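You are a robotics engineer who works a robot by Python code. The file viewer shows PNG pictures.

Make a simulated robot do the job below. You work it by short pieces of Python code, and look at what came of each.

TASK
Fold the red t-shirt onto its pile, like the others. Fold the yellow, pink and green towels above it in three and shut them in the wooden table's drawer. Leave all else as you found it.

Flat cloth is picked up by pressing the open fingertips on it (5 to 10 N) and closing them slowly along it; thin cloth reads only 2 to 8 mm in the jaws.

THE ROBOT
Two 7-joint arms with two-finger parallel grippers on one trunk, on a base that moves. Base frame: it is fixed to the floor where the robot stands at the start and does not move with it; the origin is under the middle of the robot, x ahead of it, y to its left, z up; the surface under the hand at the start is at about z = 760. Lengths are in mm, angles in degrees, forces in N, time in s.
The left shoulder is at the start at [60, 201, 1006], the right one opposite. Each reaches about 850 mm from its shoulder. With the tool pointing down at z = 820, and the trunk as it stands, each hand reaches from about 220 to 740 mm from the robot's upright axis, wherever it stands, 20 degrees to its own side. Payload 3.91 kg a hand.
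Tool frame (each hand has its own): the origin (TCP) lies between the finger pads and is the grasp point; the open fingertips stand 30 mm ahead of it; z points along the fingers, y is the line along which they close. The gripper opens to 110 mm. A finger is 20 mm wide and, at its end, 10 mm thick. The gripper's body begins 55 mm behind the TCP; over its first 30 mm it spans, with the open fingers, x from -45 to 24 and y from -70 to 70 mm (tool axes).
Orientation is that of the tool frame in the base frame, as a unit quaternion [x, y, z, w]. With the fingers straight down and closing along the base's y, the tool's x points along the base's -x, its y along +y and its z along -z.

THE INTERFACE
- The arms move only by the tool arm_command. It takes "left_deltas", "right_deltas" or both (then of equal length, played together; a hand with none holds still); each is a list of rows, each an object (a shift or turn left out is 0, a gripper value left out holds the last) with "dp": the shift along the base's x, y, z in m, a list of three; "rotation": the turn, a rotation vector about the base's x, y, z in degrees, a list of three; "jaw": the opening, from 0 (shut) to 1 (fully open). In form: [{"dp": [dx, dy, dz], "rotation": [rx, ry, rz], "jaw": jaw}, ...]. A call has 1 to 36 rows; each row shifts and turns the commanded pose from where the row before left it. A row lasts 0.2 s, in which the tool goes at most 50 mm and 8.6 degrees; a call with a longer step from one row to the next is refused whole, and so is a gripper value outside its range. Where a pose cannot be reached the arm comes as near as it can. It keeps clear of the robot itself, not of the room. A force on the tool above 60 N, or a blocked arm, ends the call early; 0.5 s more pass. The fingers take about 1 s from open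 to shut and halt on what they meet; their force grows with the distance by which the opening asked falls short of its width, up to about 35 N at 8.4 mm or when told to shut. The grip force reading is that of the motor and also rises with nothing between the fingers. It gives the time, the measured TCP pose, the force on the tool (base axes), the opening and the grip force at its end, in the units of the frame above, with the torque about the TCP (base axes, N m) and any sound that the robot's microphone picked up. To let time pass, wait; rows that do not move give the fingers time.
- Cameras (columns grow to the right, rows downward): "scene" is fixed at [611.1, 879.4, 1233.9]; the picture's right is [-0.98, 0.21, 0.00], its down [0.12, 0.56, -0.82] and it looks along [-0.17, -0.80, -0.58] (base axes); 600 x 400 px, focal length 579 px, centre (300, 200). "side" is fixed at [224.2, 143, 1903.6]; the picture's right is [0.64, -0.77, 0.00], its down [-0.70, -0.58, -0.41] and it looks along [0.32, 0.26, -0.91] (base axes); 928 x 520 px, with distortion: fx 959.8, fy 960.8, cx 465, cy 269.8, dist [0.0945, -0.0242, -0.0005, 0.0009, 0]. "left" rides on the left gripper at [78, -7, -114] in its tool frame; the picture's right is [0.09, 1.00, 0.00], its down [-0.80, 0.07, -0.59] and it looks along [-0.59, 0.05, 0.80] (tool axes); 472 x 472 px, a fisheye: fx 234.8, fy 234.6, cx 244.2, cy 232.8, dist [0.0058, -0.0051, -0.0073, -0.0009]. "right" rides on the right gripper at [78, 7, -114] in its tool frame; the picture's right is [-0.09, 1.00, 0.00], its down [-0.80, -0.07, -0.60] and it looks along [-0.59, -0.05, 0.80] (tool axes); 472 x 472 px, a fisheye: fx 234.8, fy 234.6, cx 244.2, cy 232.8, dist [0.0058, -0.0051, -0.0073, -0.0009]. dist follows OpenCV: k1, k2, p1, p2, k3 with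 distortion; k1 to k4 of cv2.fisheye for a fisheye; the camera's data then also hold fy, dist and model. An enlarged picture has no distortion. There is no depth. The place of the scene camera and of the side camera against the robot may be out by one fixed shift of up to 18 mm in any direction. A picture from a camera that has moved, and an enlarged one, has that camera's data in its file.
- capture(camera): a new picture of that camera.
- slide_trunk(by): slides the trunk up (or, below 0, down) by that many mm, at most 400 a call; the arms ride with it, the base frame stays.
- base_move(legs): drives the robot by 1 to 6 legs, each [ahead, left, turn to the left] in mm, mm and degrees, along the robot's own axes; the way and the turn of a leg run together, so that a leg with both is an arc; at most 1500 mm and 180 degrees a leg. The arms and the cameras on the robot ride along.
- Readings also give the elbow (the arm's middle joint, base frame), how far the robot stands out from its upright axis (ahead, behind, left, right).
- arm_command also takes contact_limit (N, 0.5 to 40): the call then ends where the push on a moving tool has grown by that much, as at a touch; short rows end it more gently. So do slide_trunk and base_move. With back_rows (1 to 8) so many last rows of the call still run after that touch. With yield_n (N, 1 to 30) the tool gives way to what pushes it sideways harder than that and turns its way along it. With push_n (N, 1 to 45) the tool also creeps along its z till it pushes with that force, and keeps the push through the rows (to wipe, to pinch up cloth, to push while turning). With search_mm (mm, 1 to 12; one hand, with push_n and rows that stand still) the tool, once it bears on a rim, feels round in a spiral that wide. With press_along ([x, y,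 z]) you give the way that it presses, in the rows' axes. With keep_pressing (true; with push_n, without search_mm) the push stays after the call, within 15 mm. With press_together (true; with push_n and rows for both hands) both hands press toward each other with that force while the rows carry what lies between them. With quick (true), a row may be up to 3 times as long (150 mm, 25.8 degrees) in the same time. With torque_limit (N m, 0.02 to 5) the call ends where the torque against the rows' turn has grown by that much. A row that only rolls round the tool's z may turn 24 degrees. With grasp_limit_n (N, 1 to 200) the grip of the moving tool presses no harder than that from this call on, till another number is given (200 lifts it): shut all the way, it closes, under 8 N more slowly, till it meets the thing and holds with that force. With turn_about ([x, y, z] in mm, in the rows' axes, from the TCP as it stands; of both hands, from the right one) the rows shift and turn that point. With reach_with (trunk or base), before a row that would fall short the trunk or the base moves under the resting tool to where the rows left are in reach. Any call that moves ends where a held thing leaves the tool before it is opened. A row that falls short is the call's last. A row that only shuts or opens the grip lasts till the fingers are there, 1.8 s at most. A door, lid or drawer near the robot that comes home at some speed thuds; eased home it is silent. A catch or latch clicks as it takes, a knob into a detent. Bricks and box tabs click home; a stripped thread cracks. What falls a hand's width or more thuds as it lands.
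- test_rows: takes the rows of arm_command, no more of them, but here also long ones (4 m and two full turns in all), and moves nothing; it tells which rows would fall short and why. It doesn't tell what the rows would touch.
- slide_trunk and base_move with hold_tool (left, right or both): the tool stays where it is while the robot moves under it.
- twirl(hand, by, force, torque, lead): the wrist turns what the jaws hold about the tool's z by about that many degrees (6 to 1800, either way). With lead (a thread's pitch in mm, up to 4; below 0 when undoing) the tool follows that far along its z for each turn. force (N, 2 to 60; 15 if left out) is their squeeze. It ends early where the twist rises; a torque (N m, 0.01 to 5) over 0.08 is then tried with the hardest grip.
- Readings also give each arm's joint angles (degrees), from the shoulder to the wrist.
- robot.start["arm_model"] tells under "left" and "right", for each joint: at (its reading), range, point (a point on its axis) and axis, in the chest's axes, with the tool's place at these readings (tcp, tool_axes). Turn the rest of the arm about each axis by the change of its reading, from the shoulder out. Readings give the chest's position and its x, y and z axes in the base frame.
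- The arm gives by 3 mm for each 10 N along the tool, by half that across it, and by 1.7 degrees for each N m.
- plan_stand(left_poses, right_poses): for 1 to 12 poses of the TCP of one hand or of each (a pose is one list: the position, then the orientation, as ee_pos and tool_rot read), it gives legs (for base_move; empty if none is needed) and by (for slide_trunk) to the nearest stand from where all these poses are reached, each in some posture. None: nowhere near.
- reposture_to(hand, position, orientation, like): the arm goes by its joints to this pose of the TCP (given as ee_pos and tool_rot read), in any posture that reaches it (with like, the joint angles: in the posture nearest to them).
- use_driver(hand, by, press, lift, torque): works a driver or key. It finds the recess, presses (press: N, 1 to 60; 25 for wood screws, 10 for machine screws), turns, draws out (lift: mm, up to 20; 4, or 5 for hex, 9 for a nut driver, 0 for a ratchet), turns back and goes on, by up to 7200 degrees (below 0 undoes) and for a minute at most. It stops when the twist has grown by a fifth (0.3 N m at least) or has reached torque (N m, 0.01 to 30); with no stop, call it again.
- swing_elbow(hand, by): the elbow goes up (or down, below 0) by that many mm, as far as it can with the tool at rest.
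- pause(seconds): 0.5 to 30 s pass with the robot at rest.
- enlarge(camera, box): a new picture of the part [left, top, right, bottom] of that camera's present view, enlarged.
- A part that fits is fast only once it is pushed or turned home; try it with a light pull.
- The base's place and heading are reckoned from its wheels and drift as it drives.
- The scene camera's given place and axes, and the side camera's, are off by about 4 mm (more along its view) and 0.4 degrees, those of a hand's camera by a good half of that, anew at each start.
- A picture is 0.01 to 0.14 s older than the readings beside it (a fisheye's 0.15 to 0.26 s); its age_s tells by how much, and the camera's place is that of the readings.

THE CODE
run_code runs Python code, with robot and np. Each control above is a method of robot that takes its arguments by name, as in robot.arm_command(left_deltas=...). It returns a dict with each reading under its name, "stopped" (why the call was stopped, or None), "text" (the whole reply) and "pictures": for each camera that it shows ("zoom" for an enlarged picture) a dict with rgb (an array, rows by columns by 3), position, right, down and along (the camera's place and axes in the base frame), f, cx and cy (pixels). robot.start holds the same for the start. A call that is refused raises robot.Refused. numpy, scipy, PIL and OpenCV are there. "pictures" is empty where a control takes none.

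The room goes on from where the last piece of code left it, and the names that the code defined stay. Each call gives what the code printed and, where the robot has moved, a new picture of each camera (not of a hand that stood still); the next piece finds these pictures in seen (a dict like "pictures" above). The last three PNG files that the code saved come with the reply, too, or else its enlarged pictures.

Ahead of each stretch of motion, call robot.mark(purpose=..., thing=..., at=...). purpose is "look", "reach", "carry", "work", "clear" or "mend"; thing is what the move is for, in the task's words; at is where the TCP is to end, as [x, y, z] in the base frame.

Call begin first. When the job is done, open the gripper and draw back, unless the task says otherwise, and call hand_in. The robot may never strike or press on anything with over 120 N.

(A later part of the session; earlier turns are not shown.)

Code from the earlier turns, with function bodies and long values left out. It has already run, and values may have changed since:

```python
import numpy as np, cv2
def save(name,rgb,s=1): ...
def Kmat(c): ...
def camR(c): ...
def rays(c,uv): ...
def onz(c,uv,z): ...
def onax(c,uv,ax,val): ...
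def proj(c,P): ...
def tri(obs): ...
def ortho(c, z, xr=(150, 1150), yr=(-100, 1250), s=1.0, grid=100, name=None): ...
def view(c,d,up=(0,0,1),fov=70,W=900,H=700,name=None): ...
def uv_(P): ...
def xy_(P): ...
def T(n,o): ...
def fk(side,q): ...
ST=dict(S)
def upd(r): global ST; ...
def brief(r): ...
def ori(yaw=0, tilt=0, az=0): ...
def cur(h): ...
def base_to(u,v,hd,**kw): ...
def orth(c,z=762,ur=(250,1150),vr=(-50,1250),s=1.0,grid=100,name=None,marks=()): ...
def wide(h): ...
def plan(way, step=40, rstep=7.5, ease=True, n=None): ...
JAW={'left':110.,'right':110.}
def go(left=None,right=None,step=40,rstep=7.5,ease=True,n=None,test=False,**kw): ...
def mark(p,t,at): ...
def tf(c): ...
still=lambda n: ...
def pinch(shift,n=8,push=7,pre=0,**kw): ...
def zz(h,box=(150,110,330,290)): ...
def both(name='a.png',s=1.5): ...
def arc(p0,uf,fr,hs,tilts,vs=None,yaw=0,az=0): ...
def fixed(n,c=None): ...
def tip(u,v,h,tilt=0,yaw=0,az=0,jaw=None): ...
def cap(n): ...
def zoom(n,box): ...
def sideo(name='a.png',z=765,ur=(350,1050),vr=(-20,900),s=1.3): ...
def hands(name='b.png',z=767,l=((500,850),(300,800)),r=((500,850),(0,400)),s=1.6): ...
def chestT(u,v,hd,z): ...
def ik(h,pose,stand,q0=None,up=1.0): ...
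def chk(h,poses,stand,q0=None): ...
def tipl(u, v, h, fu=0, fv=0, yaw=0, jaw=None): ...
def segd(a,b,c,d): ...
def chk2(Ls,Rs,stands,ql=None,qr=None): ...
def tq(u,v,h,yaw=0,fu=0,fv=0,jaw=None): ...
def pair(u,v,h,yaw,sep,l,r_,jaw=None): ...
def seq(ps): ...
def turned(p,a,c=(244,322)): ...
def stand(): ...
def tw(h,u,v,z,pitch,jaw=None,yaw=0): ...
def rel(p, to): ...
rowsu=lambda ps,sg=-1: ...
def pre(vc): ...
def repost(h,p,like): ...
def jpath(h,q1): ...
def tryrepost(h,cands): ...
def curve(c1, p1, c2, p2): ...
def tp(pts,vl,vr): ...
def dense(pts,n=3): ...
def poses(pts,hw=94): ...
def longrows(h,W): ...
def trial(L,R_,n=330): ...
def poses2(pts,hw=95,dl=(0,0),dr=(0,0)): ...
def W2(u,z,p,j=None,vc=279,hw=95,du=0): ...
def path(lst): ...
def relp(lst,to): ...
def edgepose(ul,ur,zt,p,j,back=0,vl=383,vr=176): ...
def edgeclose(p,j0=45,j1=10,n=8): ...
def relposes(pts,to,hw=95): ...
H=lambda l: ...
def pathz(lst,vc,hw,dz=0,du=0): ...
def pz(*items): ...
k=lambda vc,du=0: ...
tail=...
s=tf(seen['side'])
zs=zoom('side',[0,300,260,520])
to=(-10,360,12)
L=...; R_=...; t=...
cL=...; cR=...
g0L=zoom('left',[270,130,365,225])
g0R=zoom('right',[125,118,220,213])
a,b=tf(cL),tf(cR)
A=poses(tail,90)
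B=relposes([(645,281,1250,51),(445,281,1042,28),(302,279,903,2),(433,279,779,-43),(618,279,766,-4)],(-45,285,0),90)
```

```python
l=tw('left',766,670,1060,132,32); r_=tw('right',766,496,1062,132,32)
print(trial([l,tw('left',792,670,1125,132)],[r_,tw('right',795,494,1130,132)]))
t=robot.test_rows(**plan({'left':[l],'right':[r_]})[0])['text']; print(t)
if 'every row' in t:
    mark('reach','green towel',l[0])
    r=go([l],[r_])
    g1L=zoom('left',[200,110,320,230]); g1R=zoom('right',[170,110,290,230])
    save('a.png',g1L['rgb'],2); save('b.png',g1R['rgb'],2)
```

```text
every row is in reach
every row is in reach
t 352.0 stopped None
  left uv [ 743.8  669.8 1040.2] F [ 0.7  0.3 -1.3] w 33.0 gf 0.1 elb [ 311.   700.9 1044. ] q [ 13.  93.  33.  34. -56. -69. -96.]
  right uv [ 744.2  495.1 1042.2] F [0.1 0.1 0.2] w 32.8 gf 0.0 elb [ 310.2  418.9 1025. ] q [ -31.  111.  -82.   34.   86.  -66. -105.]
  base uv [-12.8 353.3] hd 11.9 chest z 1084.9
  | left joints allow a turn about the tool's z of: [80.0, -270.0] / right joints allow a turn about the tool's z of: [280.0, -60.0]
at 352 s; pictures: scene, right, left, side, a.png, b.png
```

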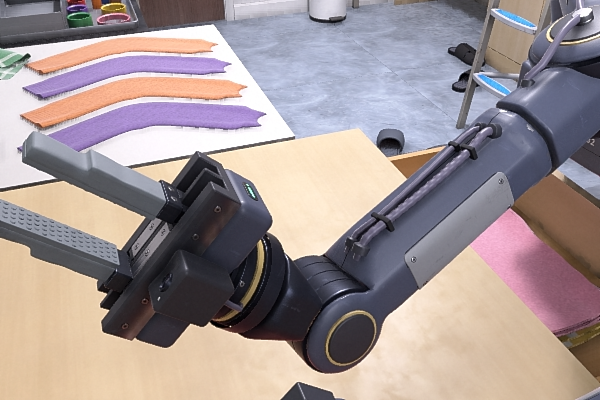

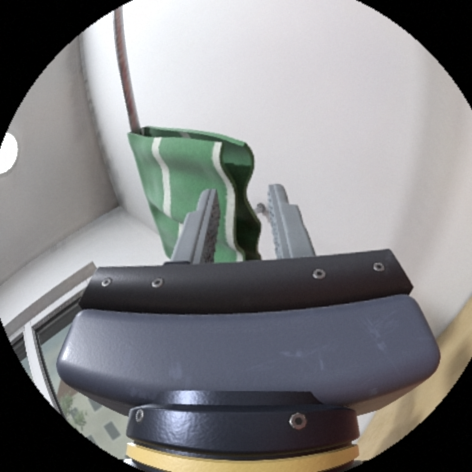

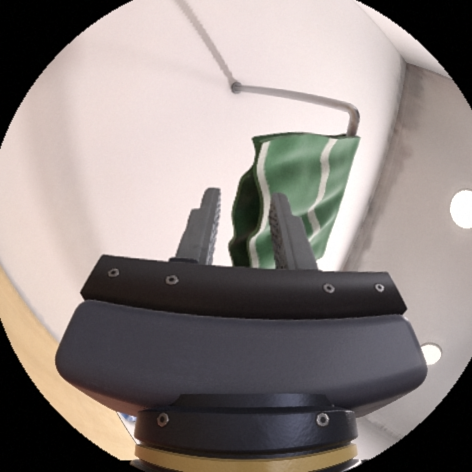

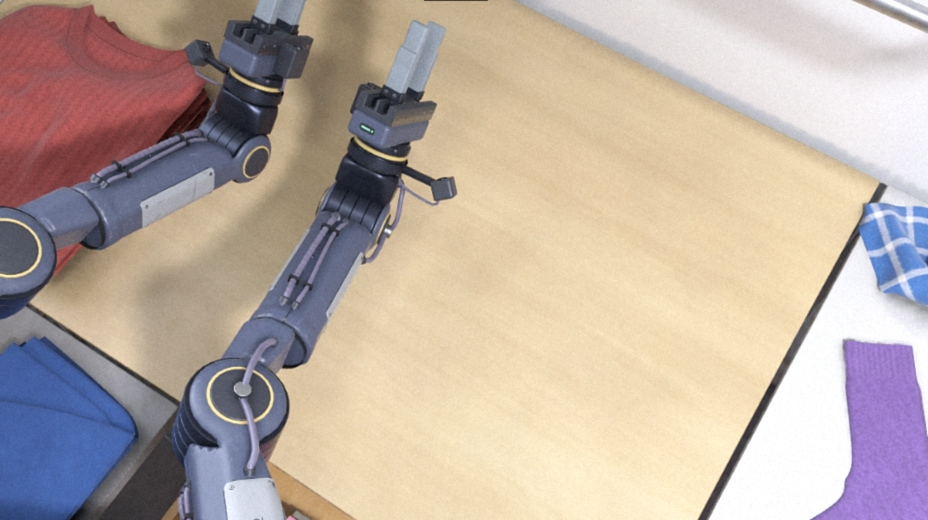

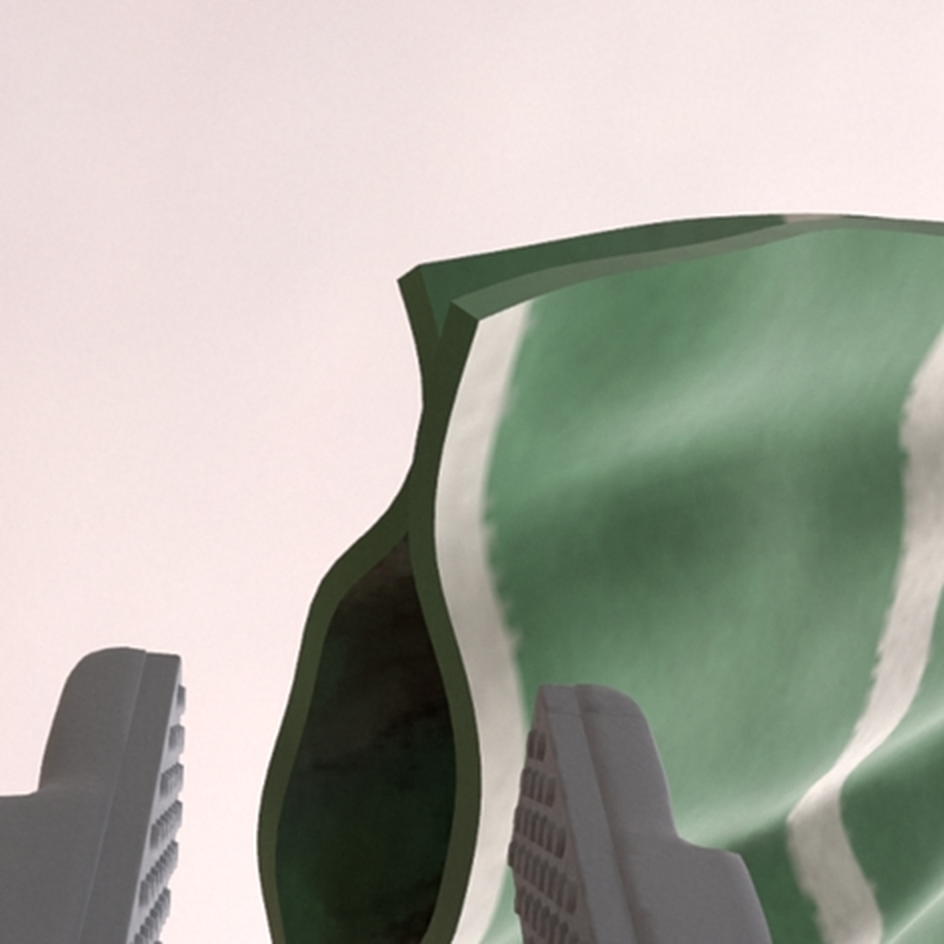

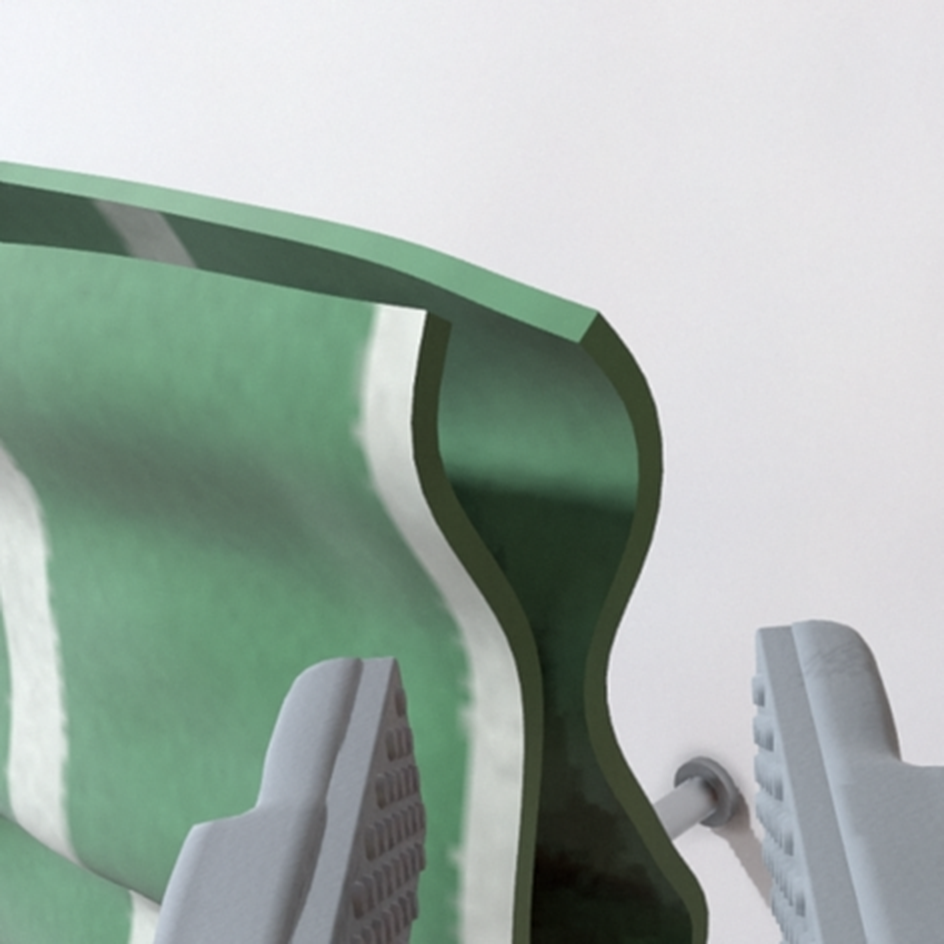

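```python
a0,b0,a1,b1=tf(g0L),tf(g0R),tf(g1L),tf(g1R)
print('Lf',tri([(a0,(434/2,263/2)),(a1,(479/2,320/2))]),'Lb',tri([(a0,(476/2,227/2)),(a1,(421/2,265/2))]))
print('Rf',tri([(b0,(394/2,222/2)),(b1,(427/2,310/2))]),'Rb',tri([(b0,(541/2,209/2)),(b1,(598/2,311/2))]))
print('L front');print(curve(a1,H([(466,310),(440,390),(424,470),(423,550),(440,630),(463,700),(469,790),(460,880),(448,935)]),a0,H([(428,253),(398,330),(375,410),(368,490),(367,580),(362,680),(345,770),(318,860),(285,910)])))
print('L back');print(curve(a1,H([(390,528),(350,562),(322,610),(305,680),(282,760),(267,840),(272,920)]),a0,H([(362,500),(335,535),(300,605),(265,680),(238,750),(226,820),(220,858)])))
for z in (1100,1105,1110): print(z,'L back outer',onz(a1,H([(410,272),(425,330),(432,400),(423,470),(405,510)]),z)[:,:2].round(0).tolist())
print('R front');print(curve(b1,H([(439,316),(427,390),(428,460),(452,520),(492,580),(523,640),(533,720),(530,830),(523,930)]),b0,H([(403,228),(415,310),(440,385),(485,460),(530,535),(560,610),(585,720),(607,840),(628,930)])))
print('R back');print(curve(b1,H([(589,326),(630,380),(651,460),(638,545),(607,620),(595,695),(618,775),(665,850),(697,910)]),b0,H([(538,223),(580,295),(602,380),(605,460),(601,545),(620,635),(660,720),(700,810),(718,920)])))
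```

```text
Lf (array([ 785.1,  701.5, 1093.9]), [1.1, 1.1]) Lb (array([ 808.9,  700.3, 1108.7]), [1.3, 1.3])
Rf (array([ 791.7,  465.1, 1106.9]), [0.1, 0.1]) Rb (array([ 806.6,  467.7, 1094.1]), [0.0, 0.0])
L front
[[ 786.5  701.2 1093.2    0.3]
 [ 789.5  691.6 1093.8    0.3]
 [ 791.4  681.6 1094.8    0.4]
 [ 792.3  670.9 1097.2    0.2]
 [ 789.2  661.1 1098.8    0.3]
 [ 783.7  653.6 1098.8    0.3]
 [ 781.8  640.8 1100.3    0.1]
 [ 781.3  626.6 1100.7    0.2]
 [ 781.5  617.3 1100.2    0.2]]
L back
[[ 802.5  669.2 1101.5   11.9]
 [ 811.8  660.6 1104.     0.1]
 [ 815.8  652.2 1103.3    0.3]
 [ 816.4  641.5 1101.6    0.1]
 [ 818.5  627.8 1100.2    0.2]
 [ 820.5  612.6 1100.1    0.2]
 [ 819.1  597.7 1101.     0.1]]
1100 L back outer [[802.0, 701.0], [799.0, 695.0], [796.0, 688.0], [796.0, 679.0], [799.0, 673.0]]
1105 L back outer [[807.0, 699.0], [804.0, 693.0], [801.0, 685.0], [801.0, 677.0], [804.0, 671.0]]
1110 L back outer [[812.0, 697.0], [808.0, 691.0], [806.0, 683.0], [806.0, 674.0], [808.0, 668.0]]
R front
[[ 793.1  466.1 1106.6    0.4]
 [ 789.5  473.4 1106.4    0.2]
 [ 787.1  480.8 1105.4    0.1]
 [ 788.8  488.6 1104.6    0.2]
 [ 793.5  498.1 1104.     0.2]
 [ 796.6  507.4 1103.     0.4]
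 [ 795.2  518.1 1101.6    0.2]
 [ 791.6  533.3 1101.1    0.4]
 [ 787.8  548.1 1101.2    0.1]]
R back
[[ 805.3  469.  1094.5    0.3]
 [ 811.2  476.8 1094.     0.2]
 [ 814.5  487.8 1094.5    0.3]
 [ 812.2  498.5 1095.7    0.3]
 [ 805.6  506.5 1096.2    0.1]
 [ 803.4  516.9 1097.6    0.3]
 [ 806.7  531.  1097.9    0.2]
 [ 816.1  548.9 1098.6    0.2]
 [ 825.2  566.1 1100.8    0.1]]
at 352 s; pictures: none, as the robot has not moved
```

```python
L=[tw('left',788.5,657,1092,132),tw('left',789.3,657,1111,132),tw('left',790.3,657,1116.5,132),tw('left',796,657,1122.5,132)]
R_=[tw('right',791.5,491,1092,132),tw('right',792,491,1112,132),tw('right',798.5,491,1119,132),tw('right',800,491,1128.5,132)]
t=robot.test_rows(**plan({'left':L,'right':R_},step=9)[0])['text']; print(t)
if 'every row' in t:
    mark('reach','green towel',L[-1][0])
    r=go(L,R_,step=9)
    both('a.png',1.8)
```

```text
every row is in reach
t 355.4 stopped None
  left uv [ 772.8  657.2 1102.8] F [ 0.7  0.  -1.3] w 32.0 gf 0.2 elb [ 323.2  677.2 1069. ] q [  8.  90.  33.  28. -53. -61. -95.]
  right uv [ 777.5  491.3 1107.6] F [0.2 0.1 0.4] w 31.6 gf 0.1 elb [ 335.1  400.7 1057. ] q [ -28.  105.  -82.   27.   84.  -60. -110.]
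  base uv [-12.8 353.3] hd 11.9 chest z 1084.9
  | left joints allow a turn about the tool's z of: [80.0, -270.0] / right joints allow a turn about the tool's z of: [280.0, -60.0]
at 355 s; pictures: scene, right, left, side, a.png
```

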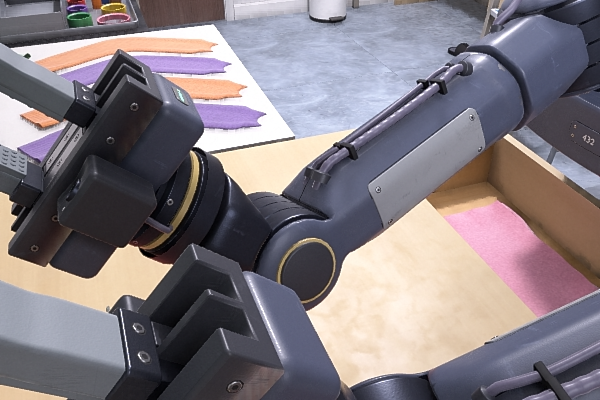

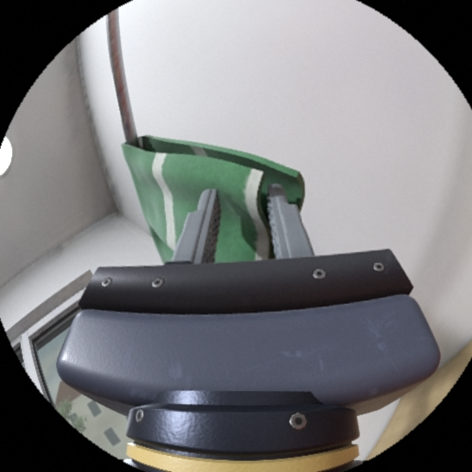

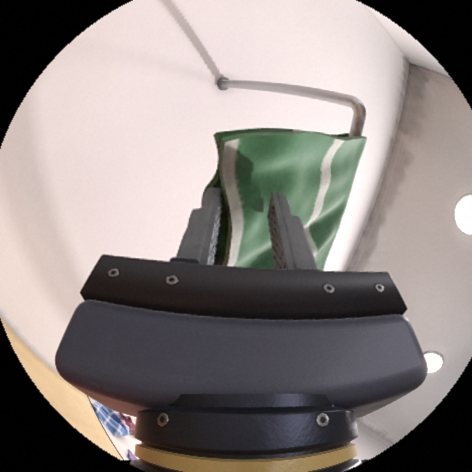

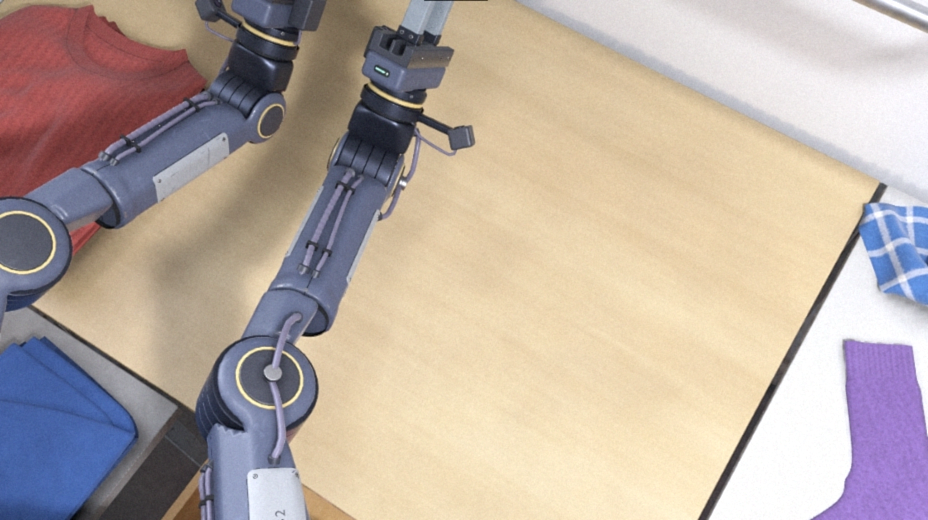

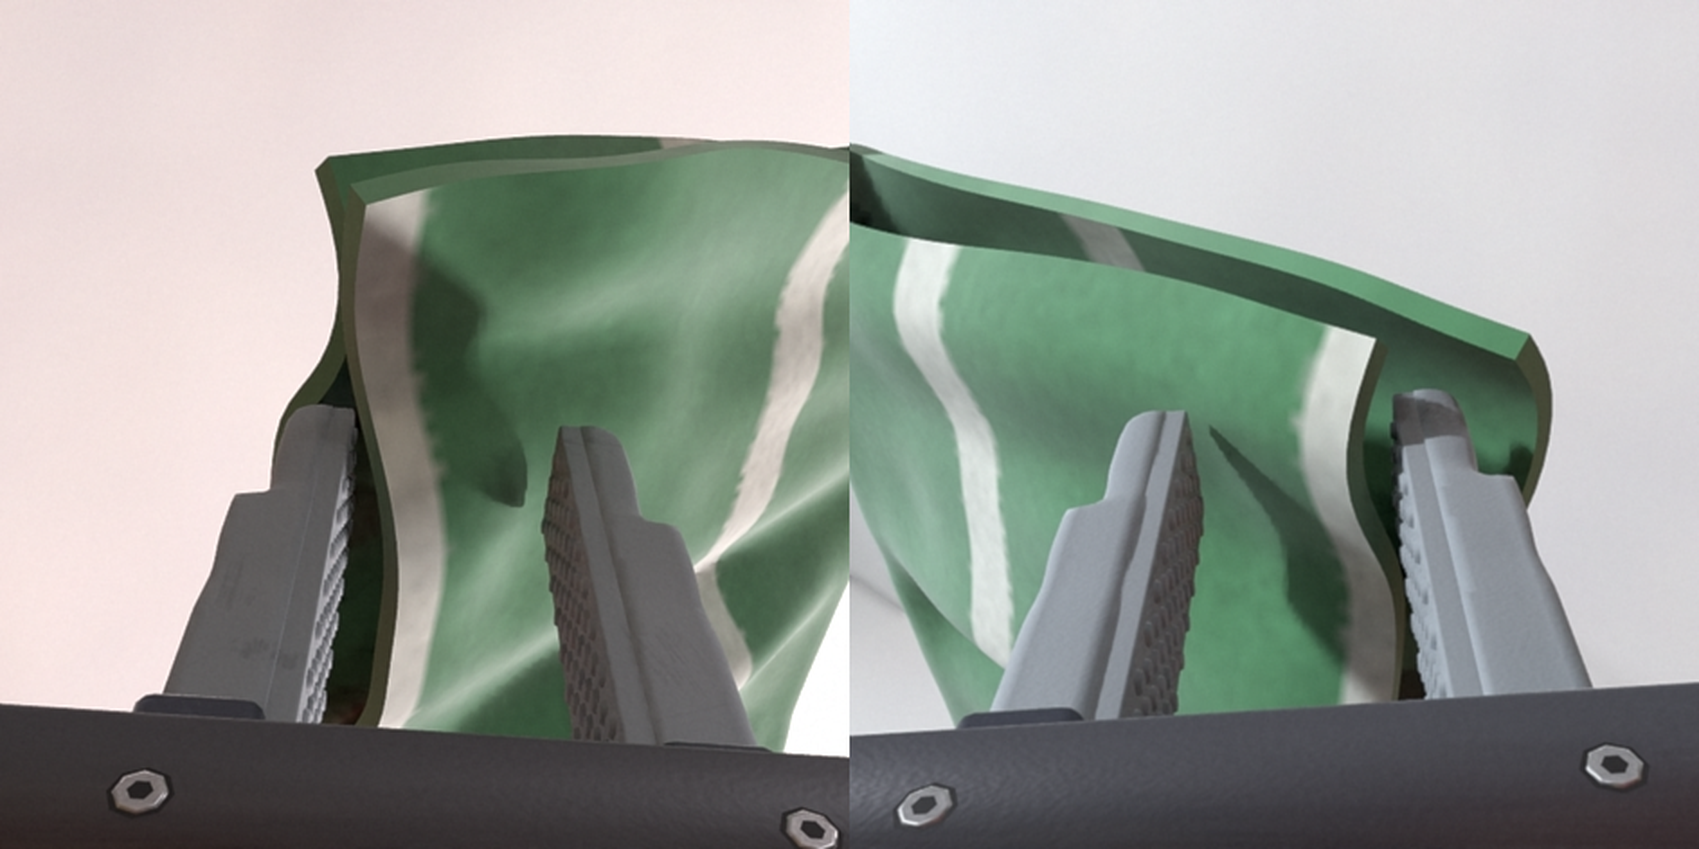

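```python
L=[tw('left',785,657,1119.5,132,0)]; R_=[tw('right',789,491,1125.5,132,0)]
out,J=plan({'left':L,'right':R_},ease=False,n=5)
for q in out: out[q]+= [{'dp':[0,0,0],'jaw':0.}]*2
r=brief(robot.arm_command(**out)); JAW.update(J)
both('a.png',1.8)
```

```text
t 356.8 stopped None
  left uv [ 762.6  657.3 1099.2] F [ 0.6  0.1 -1.4] w 3.0 gf 35.3 elb [ 318.  692. 1076.] q [ 10.  88.  33.  34. -53. -63. -97.]
  right uv [ 766.9  491.5 1106.4] F [0.  0.4 0.3] w 4.0 gf 9.1 elb [ 323.6  413.2 1061. ] q [ -31.  105.  -82.   32.   83.  -61. -107.]
  base uv [-12.8 353.3] hd 11.9 chest z 1084.9
  | left joints allow a turn about the tool's z of: [80.0, -270.0] / right joints allow a turn about the tool's z of: [280.0, -60.0]
at 357 s; pictures: scene, right, left, side, a.png
```

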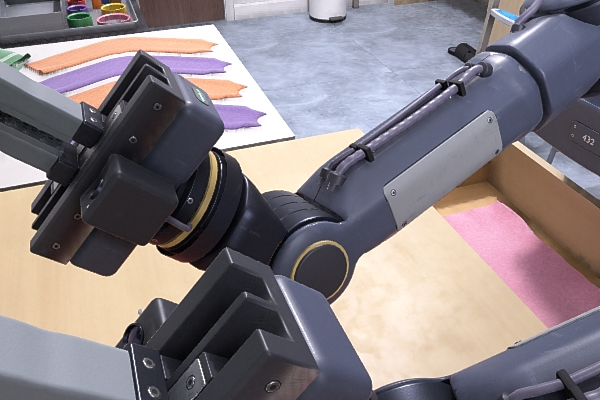

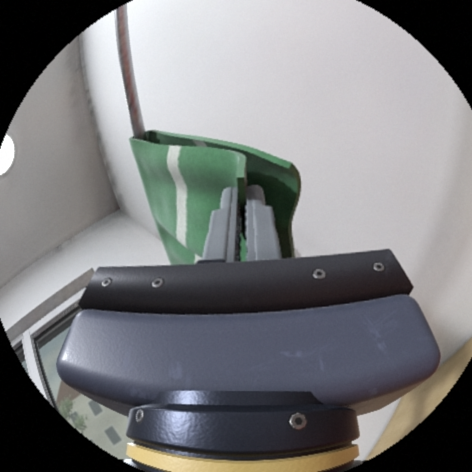

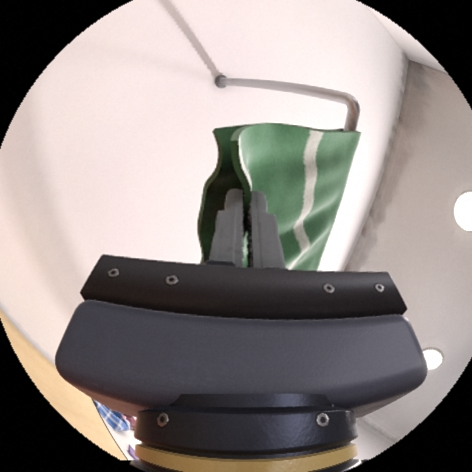

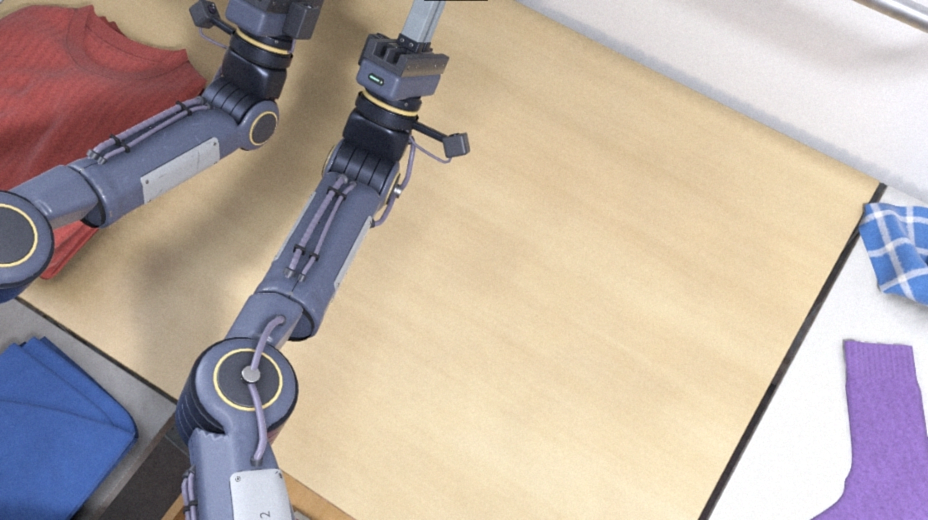

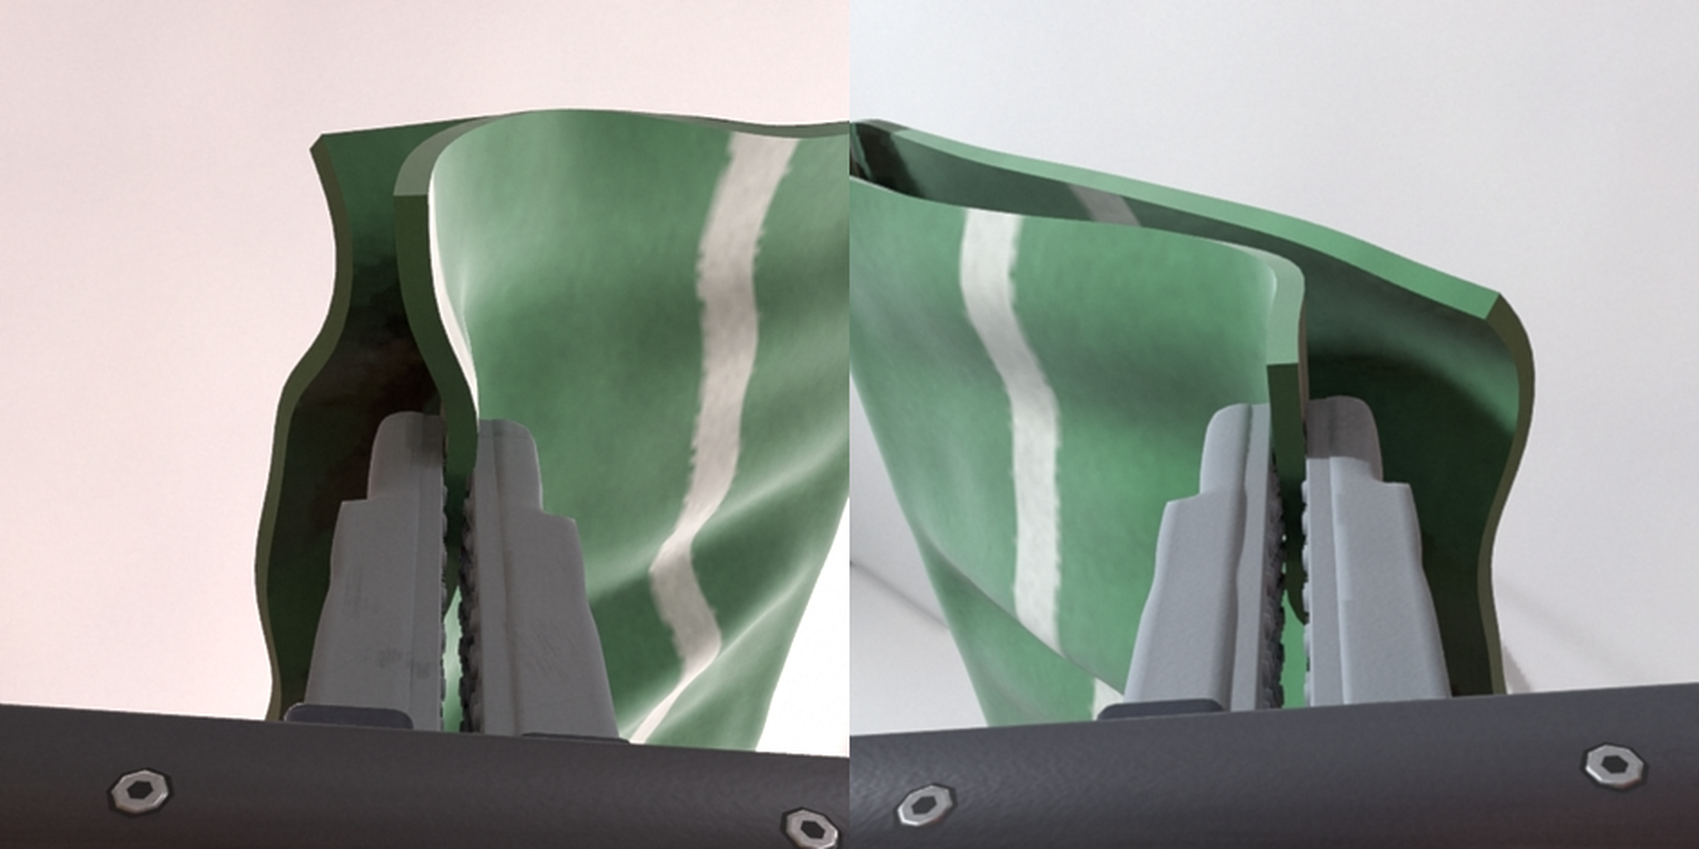

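```python
home=(-45,285,0)
A=poses([(745,574,1200,104,0,12),(712,570,1280,74,0,14),(610,545,1380,64,3,10)],84)
E=relposes([(470,325,1430,63)],home,84.5)
B=relposes([(645,272,1230,51),(445,272,1020,28),(302,272,895,2),(425,272,779,-43),(600,279,766,-4),(484,279,884,6),(340,279,785,41)],home,84.5)
L,R_=A[0]+E[0],A[1]+E[1]
print(L[-1][0],R_[-1][0])
t0=trial(L+B[0],R_+B[1],400); print(t0)
t=robot.test_rows(**plan({'left':L,'right':R_},step=38)[0])['text']; print(t)
if 'every row' in t and 'every row' in t0:
    mark('carry','green towel',L[-1][0])
    r=go(L,R_,step=38)
    save('a.png',np.hstack([cap('left')['rgb'],cap('right')['rgb']]),1.5)
```

```text
[ 439.3  575.8 1443.6] [ 474.1  410.4 1443.6]
every row is in reach
every row is in reach
t 362.0 stopped None
  left uv [ 439.1  575.4 1444.1] F [ 2.  -1.1 -0.6] w 2.8 gf 34.8 elb [ -29.9  552.9 1421. ] q [-106.   22.  -91.   74.  -14.   51.  -72.]
  right uv [ 474.7  408.2 1443.5] F [-0.2  0.9 -0.4] w 4.0 gf 8.9 elb [  66.2  191.3 1422. ] q [-97.  24. -72.  69. -24.  55. -60.]
  base uv [-12.8 353.3] hd 11.9 chest z 1084.8
  | left joints allow a turn about the tool's z of: [110.0, -290.0] / right joints allow a turn about the tool's z of: [140.0, -120.0]
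at 362 s; pictures: scene, right, left, side, a.png
```

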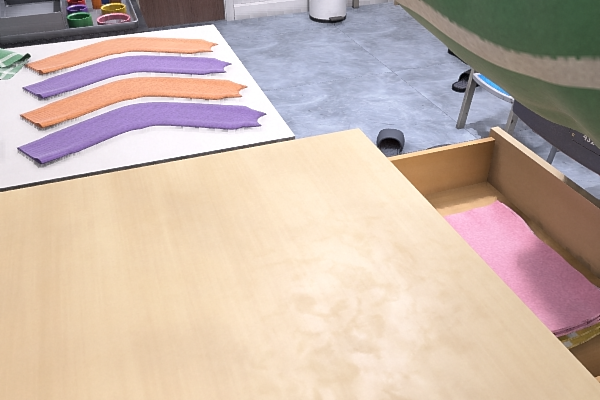

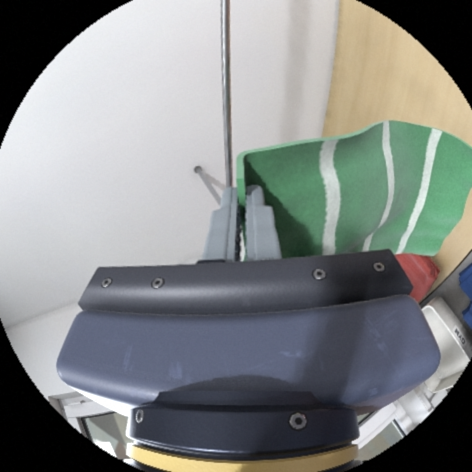

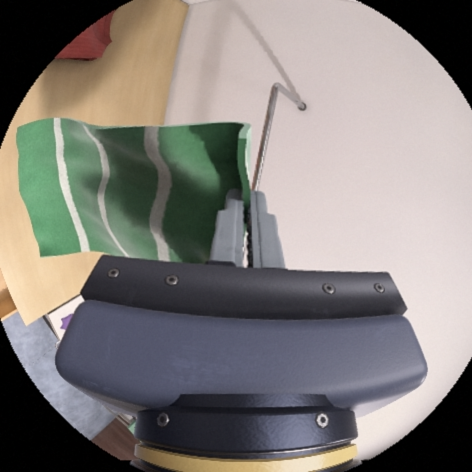

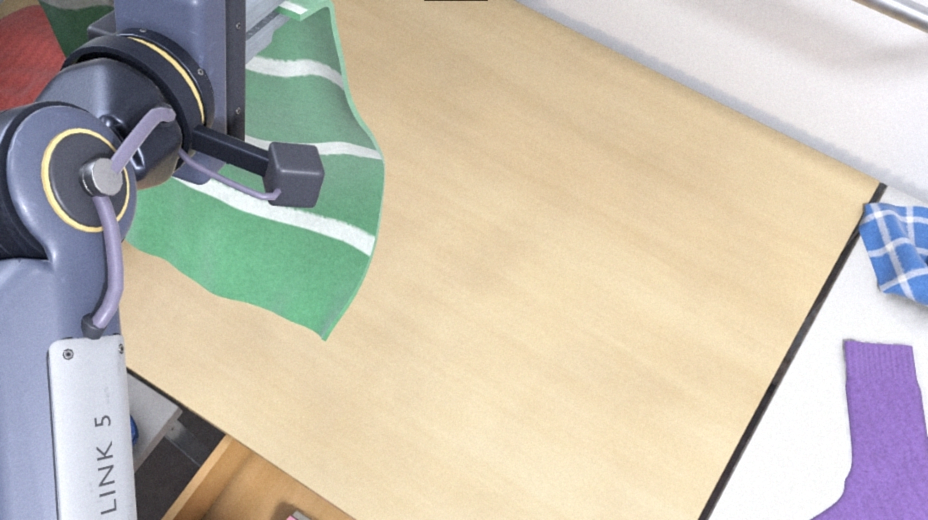

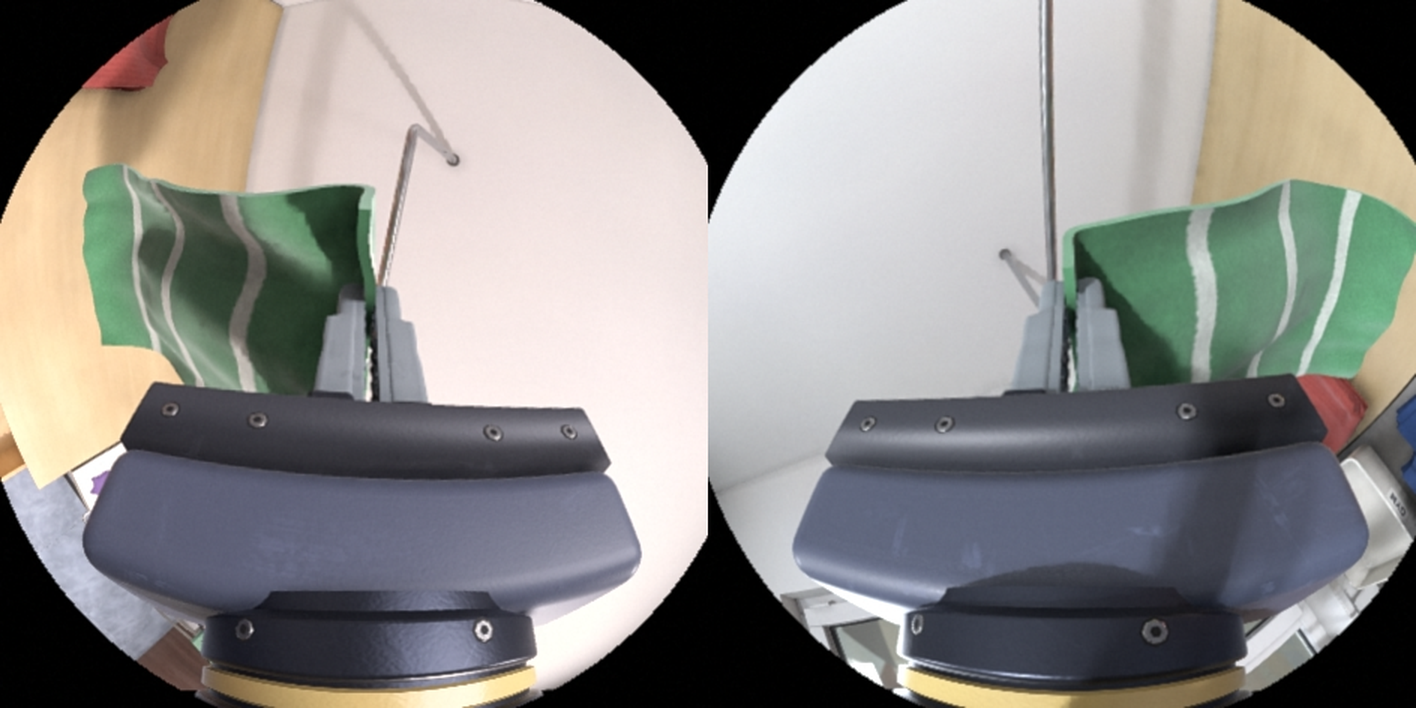

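```python
K=dict(vc=270,hw=84.5)
L,R_=path([(630,1238,51,None,K)])
mark('carry','green towel',L[-1][0])
r=base_to(*home)
t=robot.test_rows(**plan({'left':L,'right':R_},n=11,ease=False)[0])['text']; print(t)
if 'every row' in t:
    r=go(L,R_,n=11,ease=False)
    r=brief(robot.pause(seconds=5))
    cC=zoom('scene',[140,180,360,380]); cL=zoom('left',[45,105,145,245]); cR=zoom('right',[350,85,450,225])
    save('a.png',cC['rgb'],2); save('b.png',np.hstack([cL['rgb'],cR['rgb']]),1.8)
```

```text
leg [-39.1 -64.7 -11.9]
t 363.6 stopped None
  left uv [ 442.3  409.1 1444.1] F [ 1.7 -1.8 -0.6] w 2.8 gf 35.3 elb [ -21.3  484.3 1421. ] q [-106.   22.  -91.   74.  -14.   51.  -72.]
  right uv [ 442.3  238.8 1443.4] F [0.1 0.2 0. ] w 3.8 gf 8.9 elb [  -2.4  110.1 1422. ] q [-97.  24. -72.  69. -24.  55. -60.]
  base uv [-47.9 290. ] hd -0.1 chest z 1084.8
every row is in reach
t 367.0 stopped None
  left uv [ 606.9  354.5 1256.6] F [ 2.  -1.6 -0.2] w 2.8 gf 34.9 elb [ 134.7  393.4 1385. ] q [-58.  43. -58.  67.   6.  39. -78.]
  right uv [ 606.8  186.7 1255.9] F [-0.1  0.  -0.1] w 3.8 gf 8.2 elb [ 135.   145.4 1395. ] q [-53.  36. -50.  70.  -3.  38. -77.]
  base uv [-47.9 290. ] hd -0.1 chest z 1084.5
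  | left joints allow a turn about the tool's z of: [120.0, -280.0] / right joints allow a turn about the tool's z of: [280.0, -110.0]
t 372.0 stopped None
  left uv [ 607.3  354.6 1256.8] F [ 1.9 -1.7 -0.3] w 2.8 gf 35.1 elb [ 134.7  393.4 1385. ] q [-58.  43. -58.  67.   6.  39. -78.]
  right uv [ 606.8  186.6 1255.9] F [-0.1  0.1 -0.1] w 3.8 gf 8.6 elb [ 135.   145.4 1395. ] q [-53.  36. -50.  70.  -3.  38. -77.]
  base uv [-47.9 290. ] hd -0.1 chest z 1084.5
at 372 s; pictures: scene, right, left, side, a.png, b.png
```

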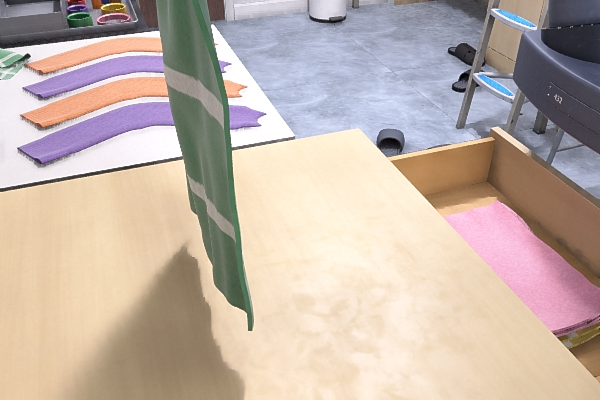

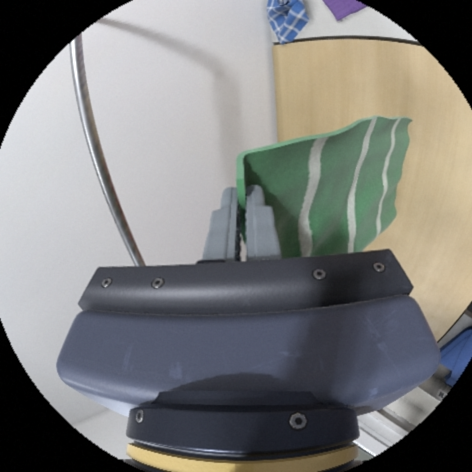

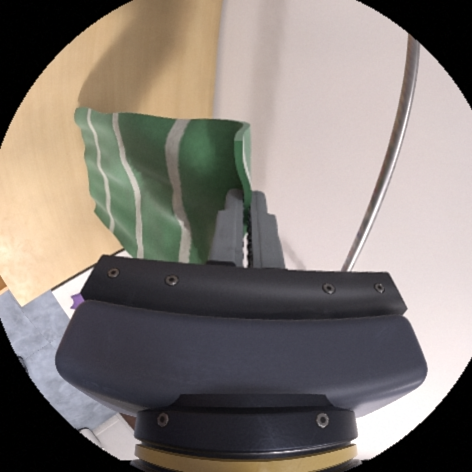

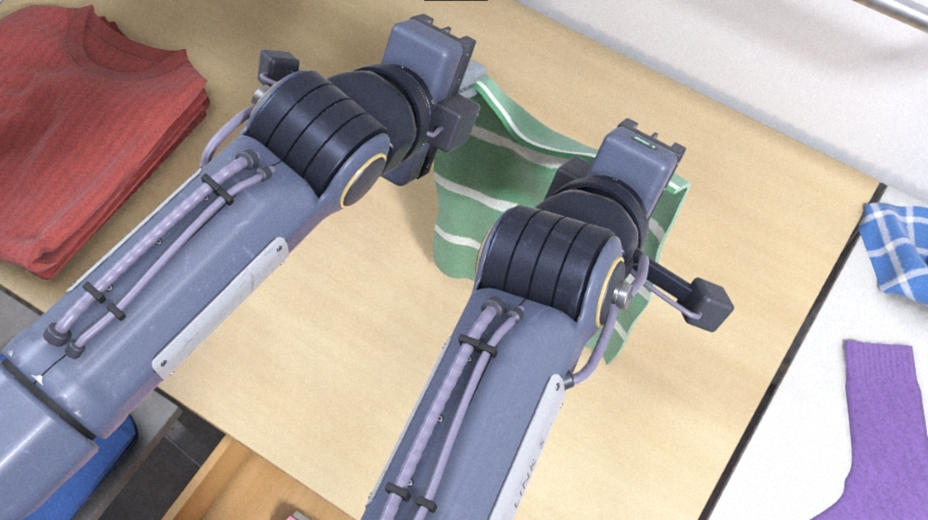

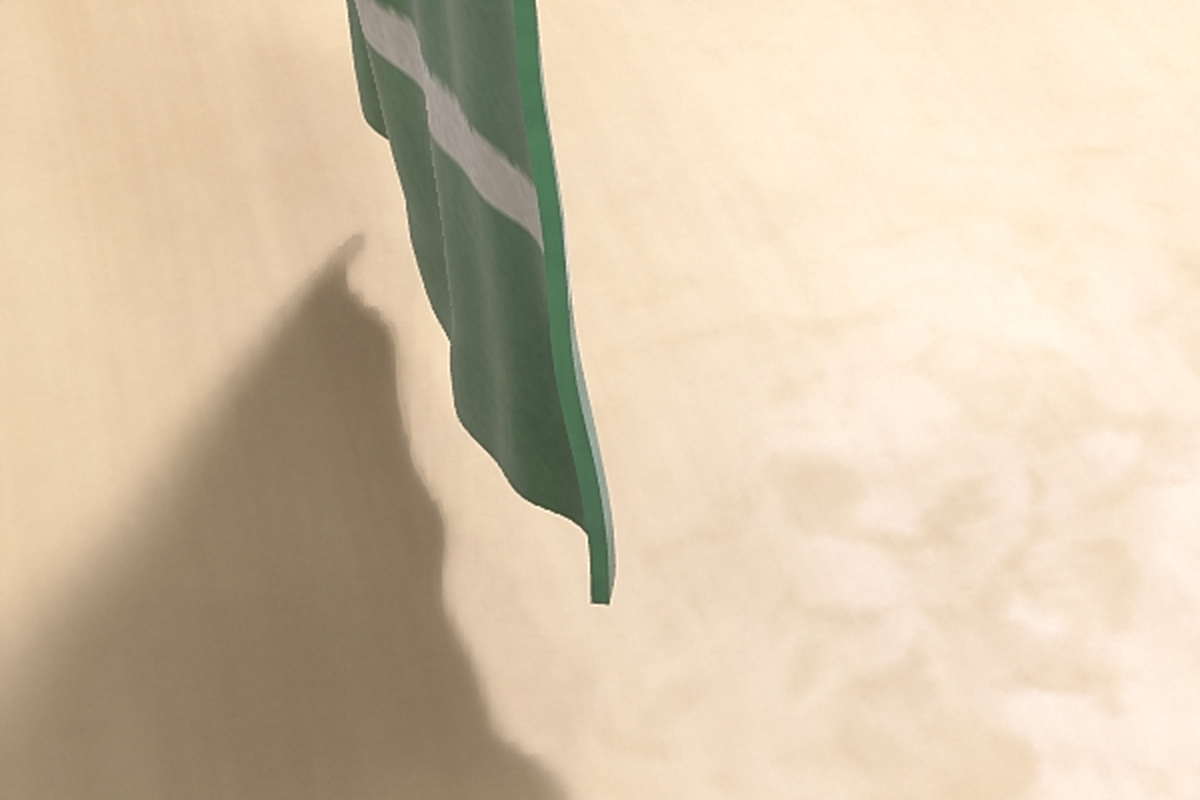

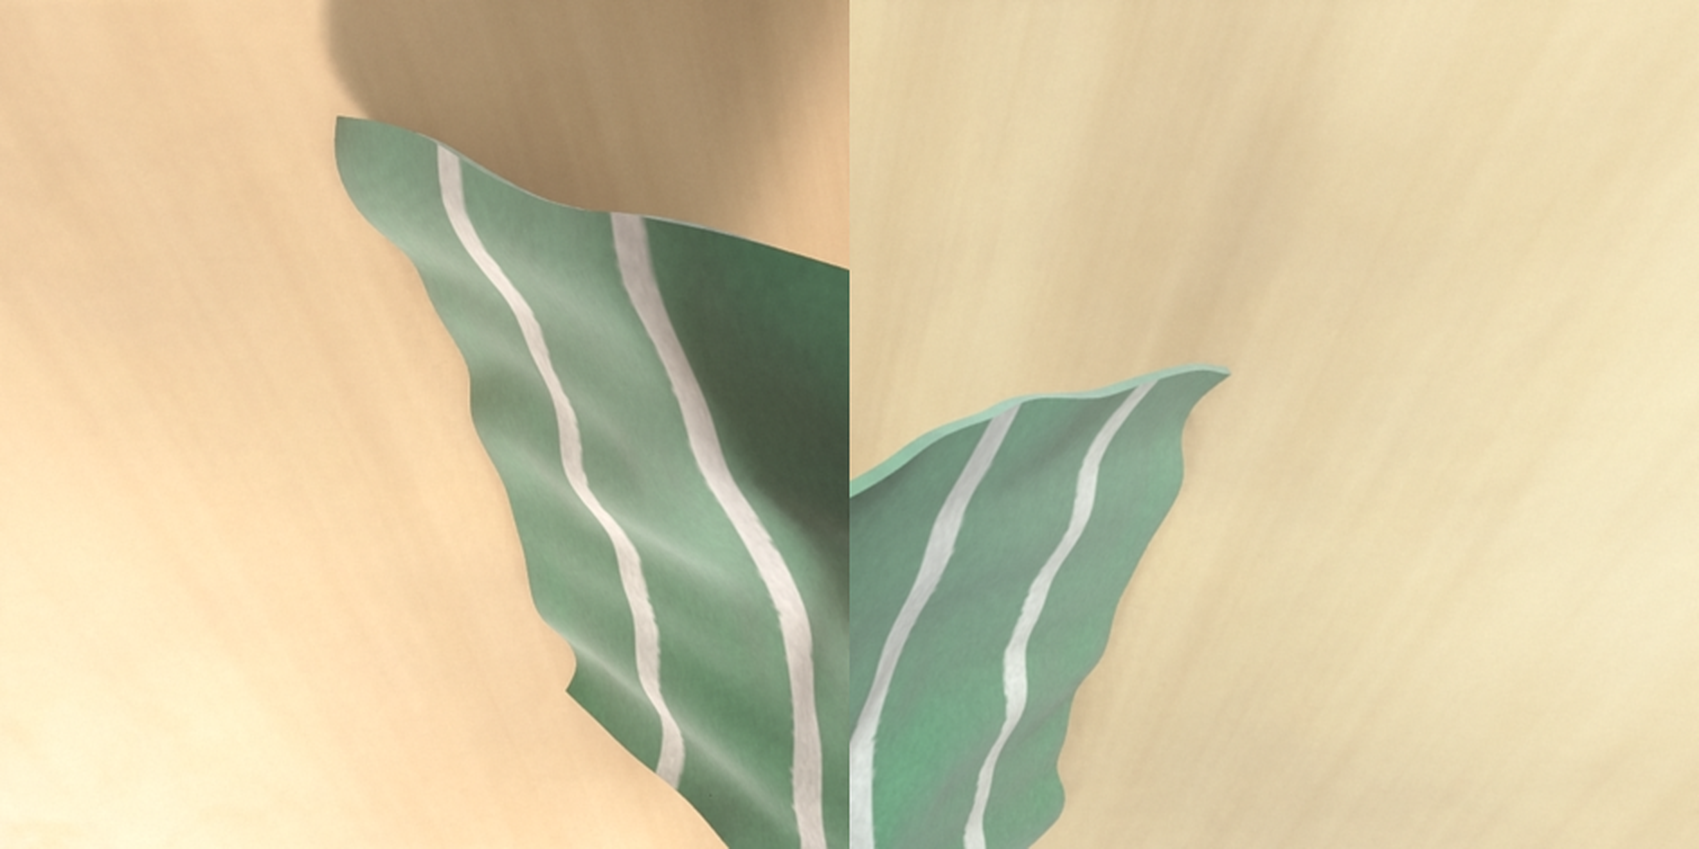

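```python
a,b,c=tf(cL),tf(cR),tf(cC)
print('BL',tri([(a,(337/1.8,117/1.8)),(b,((1058-849.6)/1.8,818/1.8))]),tri([(a,(337/1.8,117/1.8)),(c,(600/2,603/2))]))
print('BR',tri([(a,(566/1.8,690/1.8)),(b,((1230-849.6)/1.8,374/1.8))]))
for z in(790,800,810): print(z,onz(a,[(337/1.8,117/1.8)],z),onz(c,[(600/2,603/2)],z),onz(b,[((1230-849.6)/1.8,374/1.8)],z))
f=[zoom('scene',[190,260,310,380])]
for i in range(2):
    robot.pause(seconds=0.5); f.append(zoom('scene',[190,260,310,380]))
save('a.png',np.hstack([x['rgb'] for x in f]),1)
```

```text
BL (array([627.9, 404. , 790.8]), [4.8, 4.8]) (array([631.3, 404.7, 791.8]), [1.3, 1.3])
BR (array([625.5, 163.1, 807.9]), [1.8, 1.8])
790 [[632.9 404.  790. ]] [[629.9 404.  790. ]] [[627.4 164.9 790. ]]
800 [[630.7 404.6 800. ]] [[631.8 412.8 800. ]] [[625.3 163.9 800. ]]
810 [[628.4 405.1 810. ]] [[633.8 421.7 810. ]] [[623.1 162.8 810. ]]
at 373 s; pictures: scene, side, a.png
```

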